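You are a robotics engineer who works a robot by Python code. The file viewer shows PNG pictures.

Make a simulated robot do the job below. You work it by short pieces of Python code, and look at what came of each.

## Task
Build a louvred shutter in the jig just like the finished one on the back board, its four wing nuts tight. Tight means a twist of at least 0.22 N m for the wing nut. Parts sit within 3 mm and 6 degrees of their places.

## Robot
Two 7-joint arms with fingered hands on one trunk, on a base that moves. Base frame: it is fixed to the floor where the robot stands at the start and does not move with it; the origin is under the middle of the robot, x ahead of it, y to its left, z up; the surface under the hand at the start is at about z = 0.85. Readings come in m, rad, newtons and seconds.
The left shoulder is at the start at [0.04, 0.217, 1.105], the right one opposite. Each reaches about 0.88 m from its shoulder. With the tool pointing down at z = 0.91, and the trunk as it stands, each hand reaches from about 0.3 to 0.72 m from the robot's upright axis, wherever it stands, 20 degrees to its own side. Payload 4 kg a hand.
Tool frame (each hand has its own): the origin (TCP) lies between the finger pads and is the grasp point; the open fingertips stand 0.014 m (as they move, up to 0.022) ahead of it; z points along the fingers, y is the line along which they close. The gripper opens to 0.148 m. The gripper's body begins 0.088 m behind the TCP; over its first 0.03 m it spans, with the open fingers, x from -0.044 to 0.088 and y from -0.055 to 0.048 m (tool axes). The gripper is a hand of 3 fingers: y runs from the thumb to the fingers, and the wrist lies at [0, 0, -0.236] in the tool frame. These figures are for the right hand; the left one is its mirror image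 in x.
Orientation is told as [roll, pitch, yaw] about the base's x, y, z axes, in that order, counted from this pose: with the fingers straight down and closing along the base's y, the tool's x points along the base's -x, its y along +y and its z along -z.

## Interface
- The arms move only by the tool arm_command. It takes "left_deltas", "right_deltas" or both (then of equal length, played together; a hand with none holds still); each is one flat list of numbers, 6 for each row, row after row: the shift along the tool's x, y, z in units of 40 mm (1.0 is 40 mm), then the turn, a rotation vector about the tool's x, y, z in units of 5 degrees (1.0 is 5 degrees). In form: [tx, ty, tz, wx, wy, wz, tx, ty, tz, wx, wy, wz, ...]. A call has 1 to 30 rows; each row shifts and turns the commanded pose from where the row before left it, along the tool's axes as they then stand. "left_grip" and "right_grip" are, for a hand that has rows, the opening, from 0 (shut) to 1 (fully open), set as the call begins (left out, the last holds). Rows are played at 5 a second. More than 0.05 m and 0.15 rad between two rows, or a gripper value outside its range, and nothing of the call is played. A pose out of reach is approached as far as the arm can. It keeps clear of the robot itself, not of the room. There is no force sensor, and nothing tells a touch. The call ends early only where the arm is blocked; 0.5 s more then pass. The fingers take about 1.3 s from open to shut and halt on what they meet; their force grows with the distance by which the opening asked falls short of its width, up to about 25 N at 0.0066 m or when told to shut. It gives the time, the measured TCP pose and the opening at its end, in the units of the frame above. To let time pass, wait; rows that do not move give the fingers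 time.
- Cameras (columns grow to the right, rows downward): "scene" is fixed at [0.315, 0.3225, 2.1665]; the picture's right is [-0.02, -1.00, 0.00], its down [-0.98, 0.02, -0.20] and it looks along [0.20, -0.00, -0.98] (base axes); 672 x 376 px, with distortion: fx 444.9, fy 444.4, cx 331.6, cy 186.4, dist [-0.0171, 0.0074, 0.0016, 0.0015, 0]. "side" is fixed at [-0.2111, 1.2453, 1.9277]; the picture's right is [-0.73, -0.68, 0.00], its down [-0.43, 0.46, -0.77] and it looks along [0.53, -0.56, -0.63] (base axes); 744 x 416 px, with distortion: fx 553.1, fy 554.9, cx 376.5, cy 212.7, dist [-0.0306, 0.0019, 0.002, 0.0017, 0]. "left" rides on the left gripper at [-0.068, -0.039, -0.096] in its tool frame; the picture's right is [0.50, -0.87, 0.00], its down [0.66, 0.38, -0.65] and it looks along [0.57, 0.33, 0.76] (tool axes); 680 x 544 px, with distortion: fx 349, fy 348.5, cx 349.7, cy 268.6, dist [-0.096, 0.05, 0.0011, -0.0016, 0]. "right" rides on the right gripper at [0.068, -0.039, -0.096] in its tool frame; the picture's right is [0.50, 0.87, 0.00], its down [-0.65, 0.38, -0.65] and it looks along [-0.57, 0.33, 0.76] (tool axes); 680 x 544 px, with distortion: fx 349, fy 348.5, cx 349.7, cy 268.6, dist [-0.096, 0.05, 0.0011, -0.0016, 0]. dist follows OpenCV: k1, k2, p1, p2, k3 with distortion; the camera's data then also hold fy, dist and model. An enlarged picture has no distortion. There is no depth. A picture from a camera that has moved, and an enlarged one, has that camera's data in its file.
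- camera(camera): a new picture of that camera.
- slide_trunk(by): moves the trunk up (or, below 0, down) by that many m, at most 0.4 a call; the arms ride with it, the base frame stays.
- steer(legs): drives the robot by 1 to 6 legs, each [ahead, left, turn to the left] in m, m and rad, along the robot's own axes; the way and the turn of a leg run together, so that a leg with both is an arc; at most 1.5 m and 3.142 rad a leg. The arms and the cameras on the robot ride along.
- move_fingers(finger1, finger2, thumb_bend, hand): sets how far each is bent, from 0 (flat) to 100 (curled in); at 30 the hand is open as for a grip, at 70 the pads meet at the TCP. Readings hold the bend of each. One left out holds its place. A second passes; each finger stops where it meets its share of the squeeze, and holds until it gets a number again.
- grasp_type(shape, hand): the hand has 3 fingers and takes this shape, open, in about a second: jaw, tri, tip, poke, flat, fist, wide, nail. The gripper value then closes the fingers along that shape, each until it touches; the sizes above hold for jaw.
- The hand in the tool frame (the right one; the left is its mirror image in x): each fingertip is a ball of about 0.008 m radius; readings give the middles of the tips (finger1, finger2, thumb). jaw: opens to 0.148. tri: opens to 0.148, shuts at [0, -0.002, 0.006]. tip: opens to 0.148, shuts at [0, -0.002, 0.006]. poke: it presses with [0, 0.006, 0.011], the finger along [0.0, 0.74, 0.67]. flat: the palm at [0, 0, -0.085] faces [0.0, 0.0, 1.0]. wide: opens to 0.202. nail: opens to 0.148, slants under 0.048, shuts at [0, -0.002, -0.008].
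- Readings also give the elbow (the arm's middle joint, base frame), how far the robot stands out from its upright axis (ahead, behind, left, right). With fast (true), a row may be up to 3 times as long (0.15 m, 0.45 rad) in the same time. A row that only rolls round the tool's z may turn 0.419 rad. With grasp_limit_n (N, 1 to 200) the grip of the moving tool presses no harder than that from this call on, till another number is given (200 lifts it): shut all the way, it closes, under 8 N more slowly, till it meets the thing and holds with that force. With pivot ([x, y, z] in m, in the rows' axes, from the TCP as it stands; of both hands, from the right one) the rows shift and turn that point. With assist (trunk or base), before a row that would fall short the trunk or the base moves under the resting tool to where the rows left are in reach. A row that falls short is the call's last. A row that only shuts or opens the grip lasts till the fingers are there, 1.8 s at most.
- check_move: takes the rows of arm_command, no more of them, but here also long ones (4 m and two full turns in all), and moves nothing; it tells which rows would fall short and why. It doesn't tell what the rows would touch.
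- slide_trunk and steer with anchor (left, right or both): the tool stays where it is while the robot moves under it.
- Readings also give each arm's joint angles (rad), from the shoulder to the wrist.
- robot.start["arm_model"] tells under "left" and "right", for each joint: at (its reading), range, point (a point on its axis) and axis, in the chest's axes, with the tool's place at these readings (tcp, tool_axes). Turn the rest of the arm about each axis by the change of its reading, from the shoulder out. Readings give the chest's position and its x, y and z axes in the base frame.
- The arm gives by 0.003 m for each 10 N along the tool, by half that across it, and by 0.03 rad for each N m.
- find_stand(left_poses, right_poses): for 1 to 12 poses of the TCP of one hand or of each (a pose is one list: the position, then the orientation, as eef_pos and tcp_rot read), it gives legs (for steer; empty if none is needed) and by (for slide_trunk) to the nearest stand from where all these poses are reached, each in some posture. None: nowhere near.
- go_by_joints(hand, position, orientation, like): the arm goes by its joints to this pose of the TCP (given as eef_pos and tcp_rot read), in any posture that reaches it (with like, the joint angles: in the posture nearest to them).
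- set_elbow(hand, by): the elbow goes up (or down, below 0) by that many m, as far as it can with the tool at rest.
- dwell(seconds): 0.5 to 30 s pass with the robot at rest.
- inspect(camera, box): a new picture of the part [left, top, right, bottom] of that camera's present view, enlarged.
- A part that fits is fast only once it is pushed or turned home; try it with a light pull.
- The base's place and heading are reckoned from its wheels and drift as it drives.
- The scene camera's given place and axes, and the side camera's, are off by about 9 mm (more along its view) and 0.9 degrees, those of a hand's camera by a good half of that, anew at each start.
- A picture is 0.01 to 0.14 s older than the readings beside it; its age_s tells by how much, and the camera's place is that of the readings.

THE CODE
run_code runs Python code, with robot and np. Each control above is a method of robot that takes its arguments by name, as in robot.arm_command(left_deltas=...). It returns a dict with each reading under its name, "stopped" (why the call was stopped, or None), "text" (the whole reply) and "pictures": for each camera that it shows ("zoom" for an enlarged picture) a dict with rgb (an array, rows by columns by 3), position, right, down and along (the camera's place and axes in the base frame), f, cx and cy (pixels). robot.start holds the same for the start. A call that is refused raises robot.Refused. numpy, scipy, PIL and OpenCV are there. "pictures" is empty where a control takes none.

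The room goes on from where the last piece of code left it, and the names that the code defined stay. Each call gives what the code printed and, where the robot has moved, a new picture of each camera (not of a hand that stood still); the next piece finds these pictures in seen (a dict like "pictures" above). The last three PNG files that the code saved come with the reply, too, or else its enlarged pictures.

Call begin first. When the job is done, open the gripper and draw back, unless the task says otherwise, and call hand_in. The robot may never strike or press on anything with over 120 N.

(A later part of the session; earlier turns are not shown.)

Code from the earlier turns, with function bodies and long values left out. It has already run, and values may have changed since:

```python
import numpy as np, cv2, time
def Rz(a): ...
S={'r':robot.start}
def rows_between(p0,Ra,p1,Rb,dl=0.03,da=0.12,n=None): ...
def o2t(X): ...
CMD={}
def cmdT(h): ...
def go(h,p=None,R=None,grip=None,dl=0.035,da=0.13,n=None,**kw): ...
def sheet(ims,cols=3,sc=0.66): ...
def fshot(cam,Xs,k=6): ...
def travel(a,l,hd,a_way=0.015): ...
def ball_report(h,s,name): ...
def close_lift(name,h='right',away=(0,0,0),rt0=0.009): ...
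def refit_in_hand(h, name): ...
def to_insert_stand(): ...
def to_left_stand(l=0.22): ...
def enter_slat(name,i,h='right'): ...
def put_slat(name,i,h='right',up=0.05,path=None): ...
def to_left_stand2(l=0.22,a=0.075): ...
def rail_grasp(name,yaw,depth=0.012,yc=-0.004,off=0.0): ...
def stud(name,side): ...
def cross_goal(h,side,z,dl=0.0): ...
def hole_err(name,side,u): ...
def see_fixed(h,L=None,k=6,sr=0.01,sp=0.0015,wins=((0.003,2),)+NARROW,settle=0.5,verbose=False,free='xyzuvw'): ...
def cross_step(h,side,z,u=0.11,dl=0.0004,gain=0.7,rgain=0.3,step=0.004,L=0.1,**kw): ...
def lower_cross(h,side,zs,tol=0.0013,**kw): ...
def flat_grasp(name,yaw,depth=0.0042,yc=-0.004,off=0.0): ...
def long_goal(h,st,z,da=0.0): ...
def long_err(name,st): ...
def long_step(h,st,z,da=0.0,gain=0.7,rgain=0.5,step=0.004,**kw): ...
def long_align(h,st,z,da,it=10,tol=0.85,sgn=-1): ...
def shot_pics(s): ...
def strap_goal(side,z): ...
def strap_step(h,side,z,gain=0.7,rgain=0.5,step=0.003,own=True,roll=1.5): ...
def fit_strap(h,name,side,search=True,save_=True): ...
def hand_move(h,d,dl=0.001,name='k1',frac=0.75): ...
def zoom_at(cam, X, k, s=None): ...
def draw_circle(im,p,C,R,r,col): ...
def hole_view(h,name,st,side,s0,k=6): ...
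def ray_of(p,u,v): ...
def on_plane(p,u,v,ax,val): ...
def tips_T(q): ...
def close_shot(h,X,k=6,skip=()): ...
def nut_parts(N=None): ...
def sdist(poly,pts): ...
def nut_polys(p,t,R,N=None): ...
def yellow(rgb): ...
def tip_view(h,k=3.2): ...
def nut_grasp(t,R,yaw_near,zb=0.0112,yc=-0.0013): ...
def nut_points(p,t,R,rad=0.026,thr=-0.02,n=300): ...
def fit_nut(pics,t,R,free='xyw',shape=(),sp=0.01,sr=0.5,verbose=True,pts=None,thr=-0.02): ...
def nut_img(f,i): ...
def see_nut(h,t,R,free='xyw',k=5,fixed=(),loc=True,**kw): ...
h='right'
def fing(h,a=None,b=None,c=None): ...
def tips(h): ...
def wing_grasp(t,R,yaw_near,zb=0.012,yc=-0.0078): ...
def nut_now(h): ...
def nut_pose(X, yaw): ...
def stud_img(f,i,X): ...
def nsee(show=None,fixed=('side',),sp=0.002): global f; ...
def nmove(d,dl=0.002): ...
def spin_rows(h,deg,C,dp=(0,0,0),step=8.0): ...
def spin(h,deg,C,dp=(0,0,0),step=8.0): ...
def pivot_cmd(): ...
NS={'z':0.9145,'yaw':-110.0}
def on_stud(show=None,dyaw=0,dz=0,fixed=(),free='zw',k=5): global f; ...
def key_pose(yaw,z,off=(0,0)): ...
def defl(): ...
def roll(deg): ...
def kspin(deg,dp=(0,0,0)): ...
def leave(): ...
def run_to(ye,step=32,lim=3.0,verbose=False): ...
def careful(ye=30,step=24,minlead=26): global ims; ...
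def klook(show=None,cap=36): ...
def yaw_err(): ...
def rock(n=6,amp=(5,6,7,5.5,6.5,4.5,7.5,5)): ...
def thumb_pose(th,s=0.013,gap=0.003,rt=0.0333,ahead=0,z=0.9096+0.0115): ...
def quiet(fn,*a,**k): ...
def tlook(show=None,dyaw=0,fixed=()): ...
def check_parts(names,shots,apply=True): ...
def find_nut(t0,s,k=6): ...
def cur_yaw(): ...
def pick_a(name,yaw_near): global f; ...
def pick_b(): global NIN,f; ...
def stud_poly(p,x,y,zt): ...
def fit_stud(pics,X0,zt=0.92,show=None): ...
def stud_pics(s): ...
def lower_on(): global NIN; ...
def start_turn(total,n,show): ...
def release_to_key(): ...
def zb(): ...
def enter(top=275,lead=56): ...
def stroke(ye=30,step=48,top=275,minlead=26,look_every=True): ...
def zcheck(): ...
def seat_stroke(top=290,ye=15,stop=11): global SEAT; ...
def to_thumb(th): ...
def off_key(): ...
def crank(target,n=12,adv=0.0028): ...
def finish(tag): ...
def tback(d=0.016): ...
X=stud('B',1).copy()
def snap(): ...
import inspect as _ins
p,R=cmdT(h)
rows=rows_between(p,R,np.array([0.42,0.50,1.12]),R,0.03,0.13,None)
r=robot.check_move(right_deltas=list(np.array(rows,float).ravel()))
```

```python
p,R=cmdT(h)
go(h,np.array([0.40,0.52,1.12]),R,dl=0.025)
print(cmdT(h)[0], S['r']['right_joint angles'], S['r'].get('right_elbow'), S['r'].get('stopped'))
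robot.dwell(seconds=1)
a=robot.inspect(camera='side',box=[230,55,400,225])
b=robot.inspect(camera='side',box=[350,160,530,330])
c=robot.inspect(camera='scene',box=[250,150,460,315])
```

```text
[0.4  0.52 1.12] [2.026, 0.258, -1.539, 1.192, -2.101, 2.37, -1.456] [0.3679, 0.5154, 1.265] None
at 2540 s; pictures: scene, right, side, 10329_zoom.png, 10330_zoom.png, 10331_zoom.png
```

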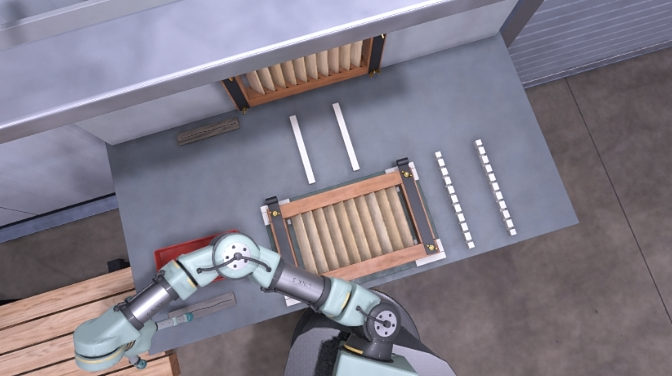

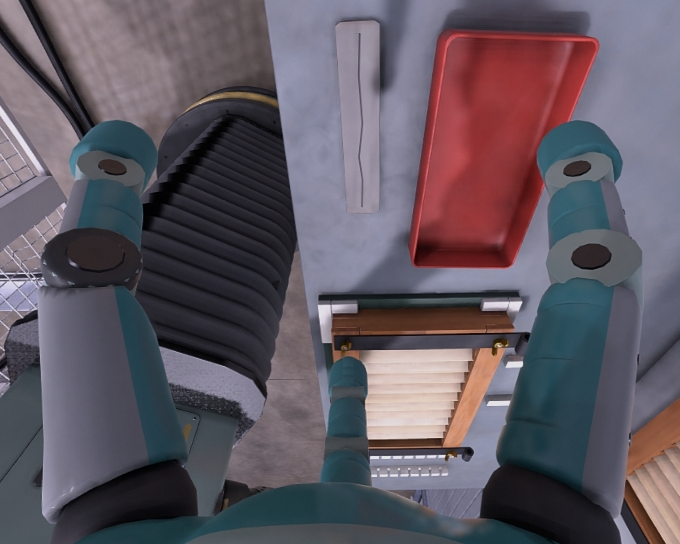

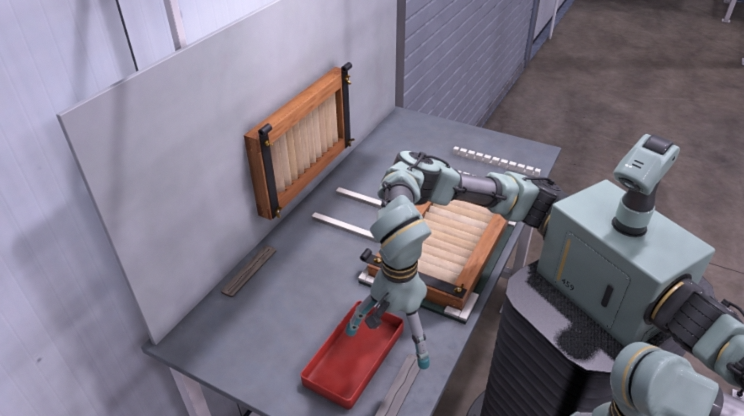

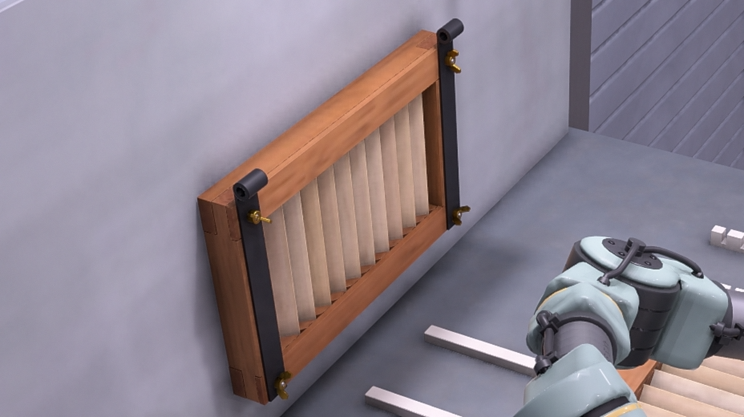

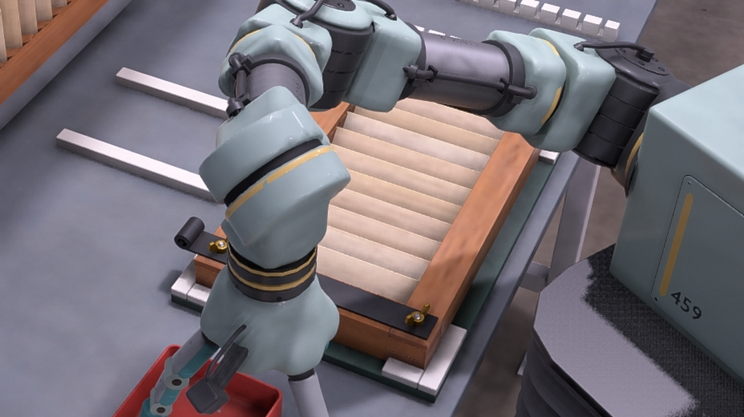

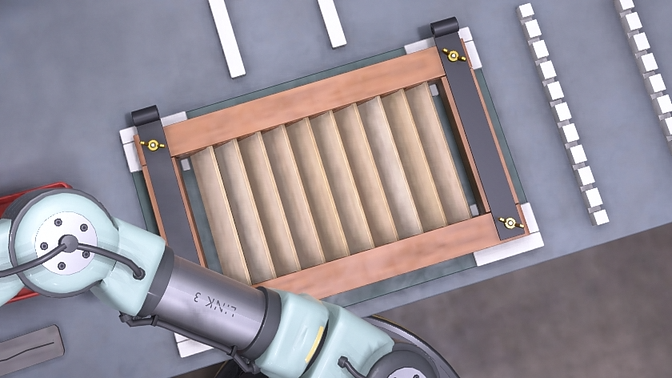

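```python
nuts={'A-':((0.390,-0.198),55,'scene'),'B-':((0.6097,-0.1968),48,'scene'),'A+':((0.3903,0.1981),67,'side'),'B+':((0.6105,0.198),65,'scene')}
out=[]
for nm,(xy,yw,cam) in nuts.items():
    t=np.array([xy[0],xy[1],0.9095])
    sh=fshot(cam,[t+[0,0,0.008]],6)
    try:
        pics=sh['pics'] if isinstance(sh,dict) and 'pics' in sh else (sh if isinstance(sh,list) else [sh])
        print(nm,'was',yw,end=' ')
        ff=fit_nut(pics,t,Rz(np.radians(yw)),'xyw')
        im=nut_img(ff,0); H_,W_=im.shape[:2]; out.append(im[max(0,H_//2-120):H_//2+120,max(0,W_//2-150):W_//2+150])
    except Exception as e:
        print(nm,'err',repr(e),type(sh), list(sh.keys()) if isinstance(sh,dict) else None)
if out: 
    from PIL import Image
    Image.fromarray(sheet(out,cols=2,sc=1)).save('final_nuts.png')
sh3=[fshot(c,[np.array([0.5,l,0.89]) for l in (-0.11,0.11)],4) for c in ('side','scene')]
check_parts(['t%d'%i for i in range(10)],sh3,apply=False)
```

```text
A- was 55 A- err TypeError("'Shot' object is not subscriptable") <class 'Shot'> None
B- was 48 B- err TypeError("'Shot' object is not subscriptable") <class 'Shot'> None
A+ was 67 A+ err TypeError("'Shot' object is not subscriptable") <class 'Shot'> None
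B+ was 65 B+ err TypeError("'Shot' object is not subscriptable") <class 'Shot'> None
t0 at [ 0.5004 -0.0153  0.8813] [45.81 -0.01 -0.07] moved [-0.  -0.4  0.   0.   0.  -1.4] sd [1.5 0.1 1.4] n [39, 119] med 0.12
t1 at [0.5002 0.1127 0.881 ] [45.81  0.04  0.02] moved [0.  0.  0.  0.  0.  0.7] sd [1.5 0.1 1.4] n [23, 148] med 0.39
t2 at [0.5002 0.1447 0.8809] [45.91  0.08 -0.13] moved [-0.  -0.1  0.   0.   0.  -2.1] sd [1.5 0.1 1.8] n [0, 120] med 0.22
t3 at [0.5004 0.0162 0.8813] [45.87 -0.   -0.46] moved [-0.  -0.8  0.   0.   0.  -7.8] sd [1.5 0.1 1.3] n [35, 160] med 0.45
t4 at [0.5004 0.0482 0.8812] [45.67  0.01 -0.18] moved [-0.  -0.6  0.   0.   0.  -2.9] sd [1.5 0.1 1.2] n [31, 180] med 0.44
t5 at [0.5004 0.0806 0.8813] [44.92  0.04 -0.08] moved [ 0.   0.4  0.   0.   0.  -0.9] sd [1.5 0.1 1.1] n [27, 173] med 0.24
t6 at [ 0.5004 -0.0795  0.8811] [46.95  0.02 -0.04] moved [ 0.  -0.5  0.   0.   0.  -0.4] sd [1.5 0.1 1.5] n [13, 119] med 0.55
t7 at [ 0.5004 -0.0475  0.8813] [46.31  0.01 -0.08] moved [ 0.  -0.1  0.   0.   0.  -1.3] sd [1.5 0.1 1.5] n [44, 119] med 0.35
t8 at [ 0.5004 -0.1116  0.8811] [46.82  0.03 -0.04] moved [ 0.  -0.5  0.   0.   0.  -0.3] sd [1.5 0.1 1.7] n [0, 119] med 0.56
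t9 at [ 0.5004 -0.1435  0.8811] [46.88  0.05 -0.13] moved [ 0.  -0.5  0.   0.   0.  -1.5] sd [1.5 0.1 1.6] n [0, 119] med 0.42
at 2540 s; pictures: 10338_zoom.png, 10339_zoom.png, 10340_zoom.png
```

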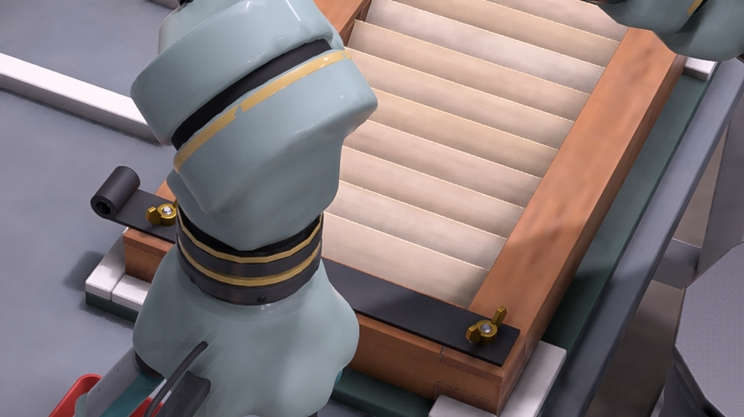

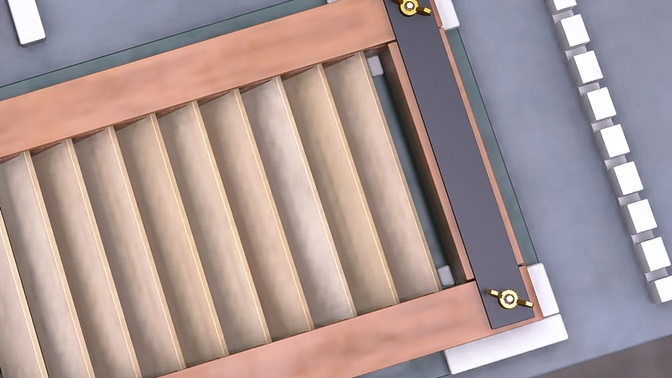

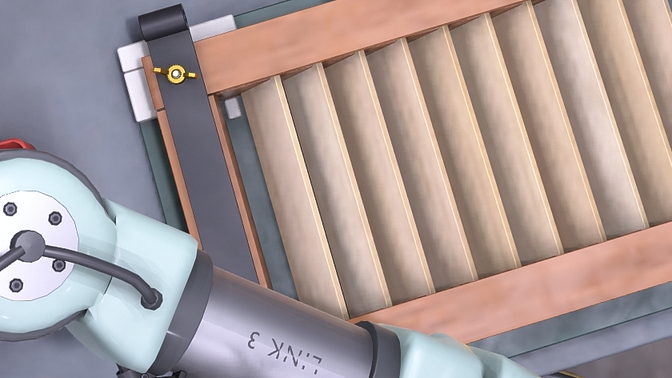

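```python
out=[]
for nm,(xy,yw,cam) in nuts.items():
    t=np.array([xy[0],xy[1],0.9095])
    pics=[fshot(cam,[t+[0,0,0.008]],12).pic(0)]
    print(nm,'was',yw,end=' ')
    ff=fit_nut(pics,t,Rz(np.radians(yw)),'xyw')
    im=nut_img(ff,0); H_,W_=im.shape[:2]; out.append(im[max(0,H_//2-120):H_//2+120,max(0,W_//2-150):W_//2+150])
from PIL import Image
Image.fromarray(sheet(out,cols=2,sc=1)).save('final_nuts.png')
r=robot.dwell(seconds=0.5)
print({k:v for k,v in r.items() if 'open' in k or 'grip' in k or 'eef' in k or 'bend' in k})
```

```text
A- was 55 nut [ 389.6 -197.6  909.5] [0.0, 0.0, 55.4] n [366] med 0.72 inl 0.83
B- was 48 nut [ 609.5 -198.   909.5] [0.0, 0.0, 48.4] n [305] med 0.34 inl 1.00
A+ was 67 nut [390.2 198.5 909.5] [0.0, 0.0, 67.1] n [346] med 0.76 inl 0.93
B+ was 65 nut [610.6 197.7 909.5] [0.0, 0.0, 64.8] n [305] med 0.48 inl 0.98
{'left_eef_pos': [-0.1663, 0.7495, 1.1007], 'left_opening': 0.1478, 'left_bend': [30.0, 30.0, 30.0], 'right_eef_pos': [0.2267, 0.7443, 1.1173], 'right_opening': 0.148, 'right_bend': [29.0, 30.0, 30.0]}
at 2540 s; pictures: scene, side, final_nuts.png
```

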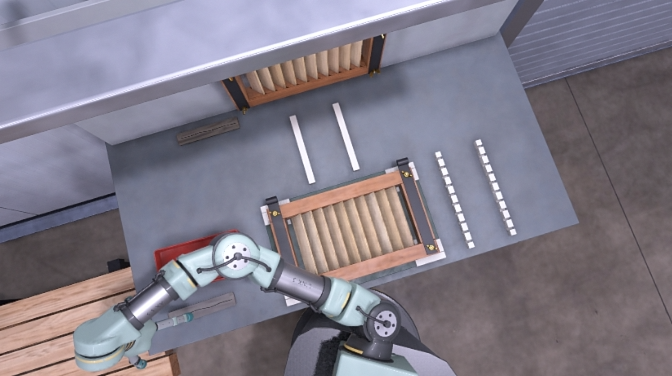

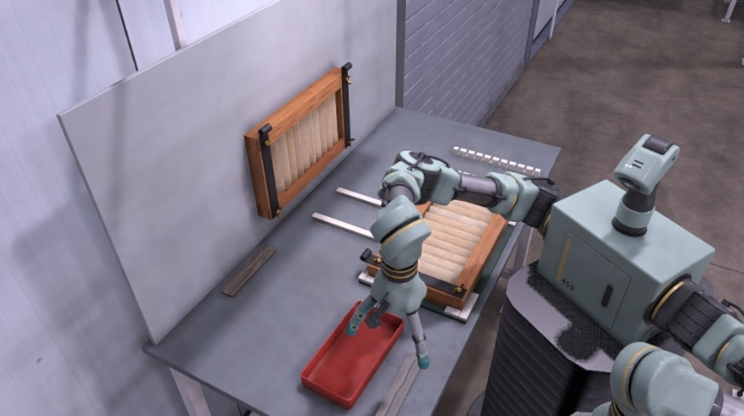

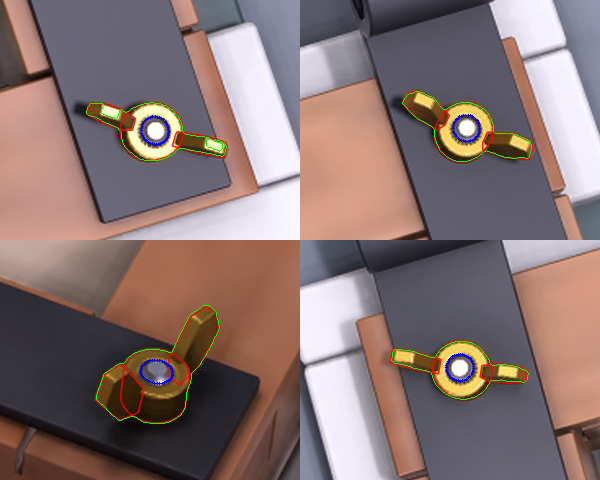

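Request:
hand_in()

```text
Handed in.
```

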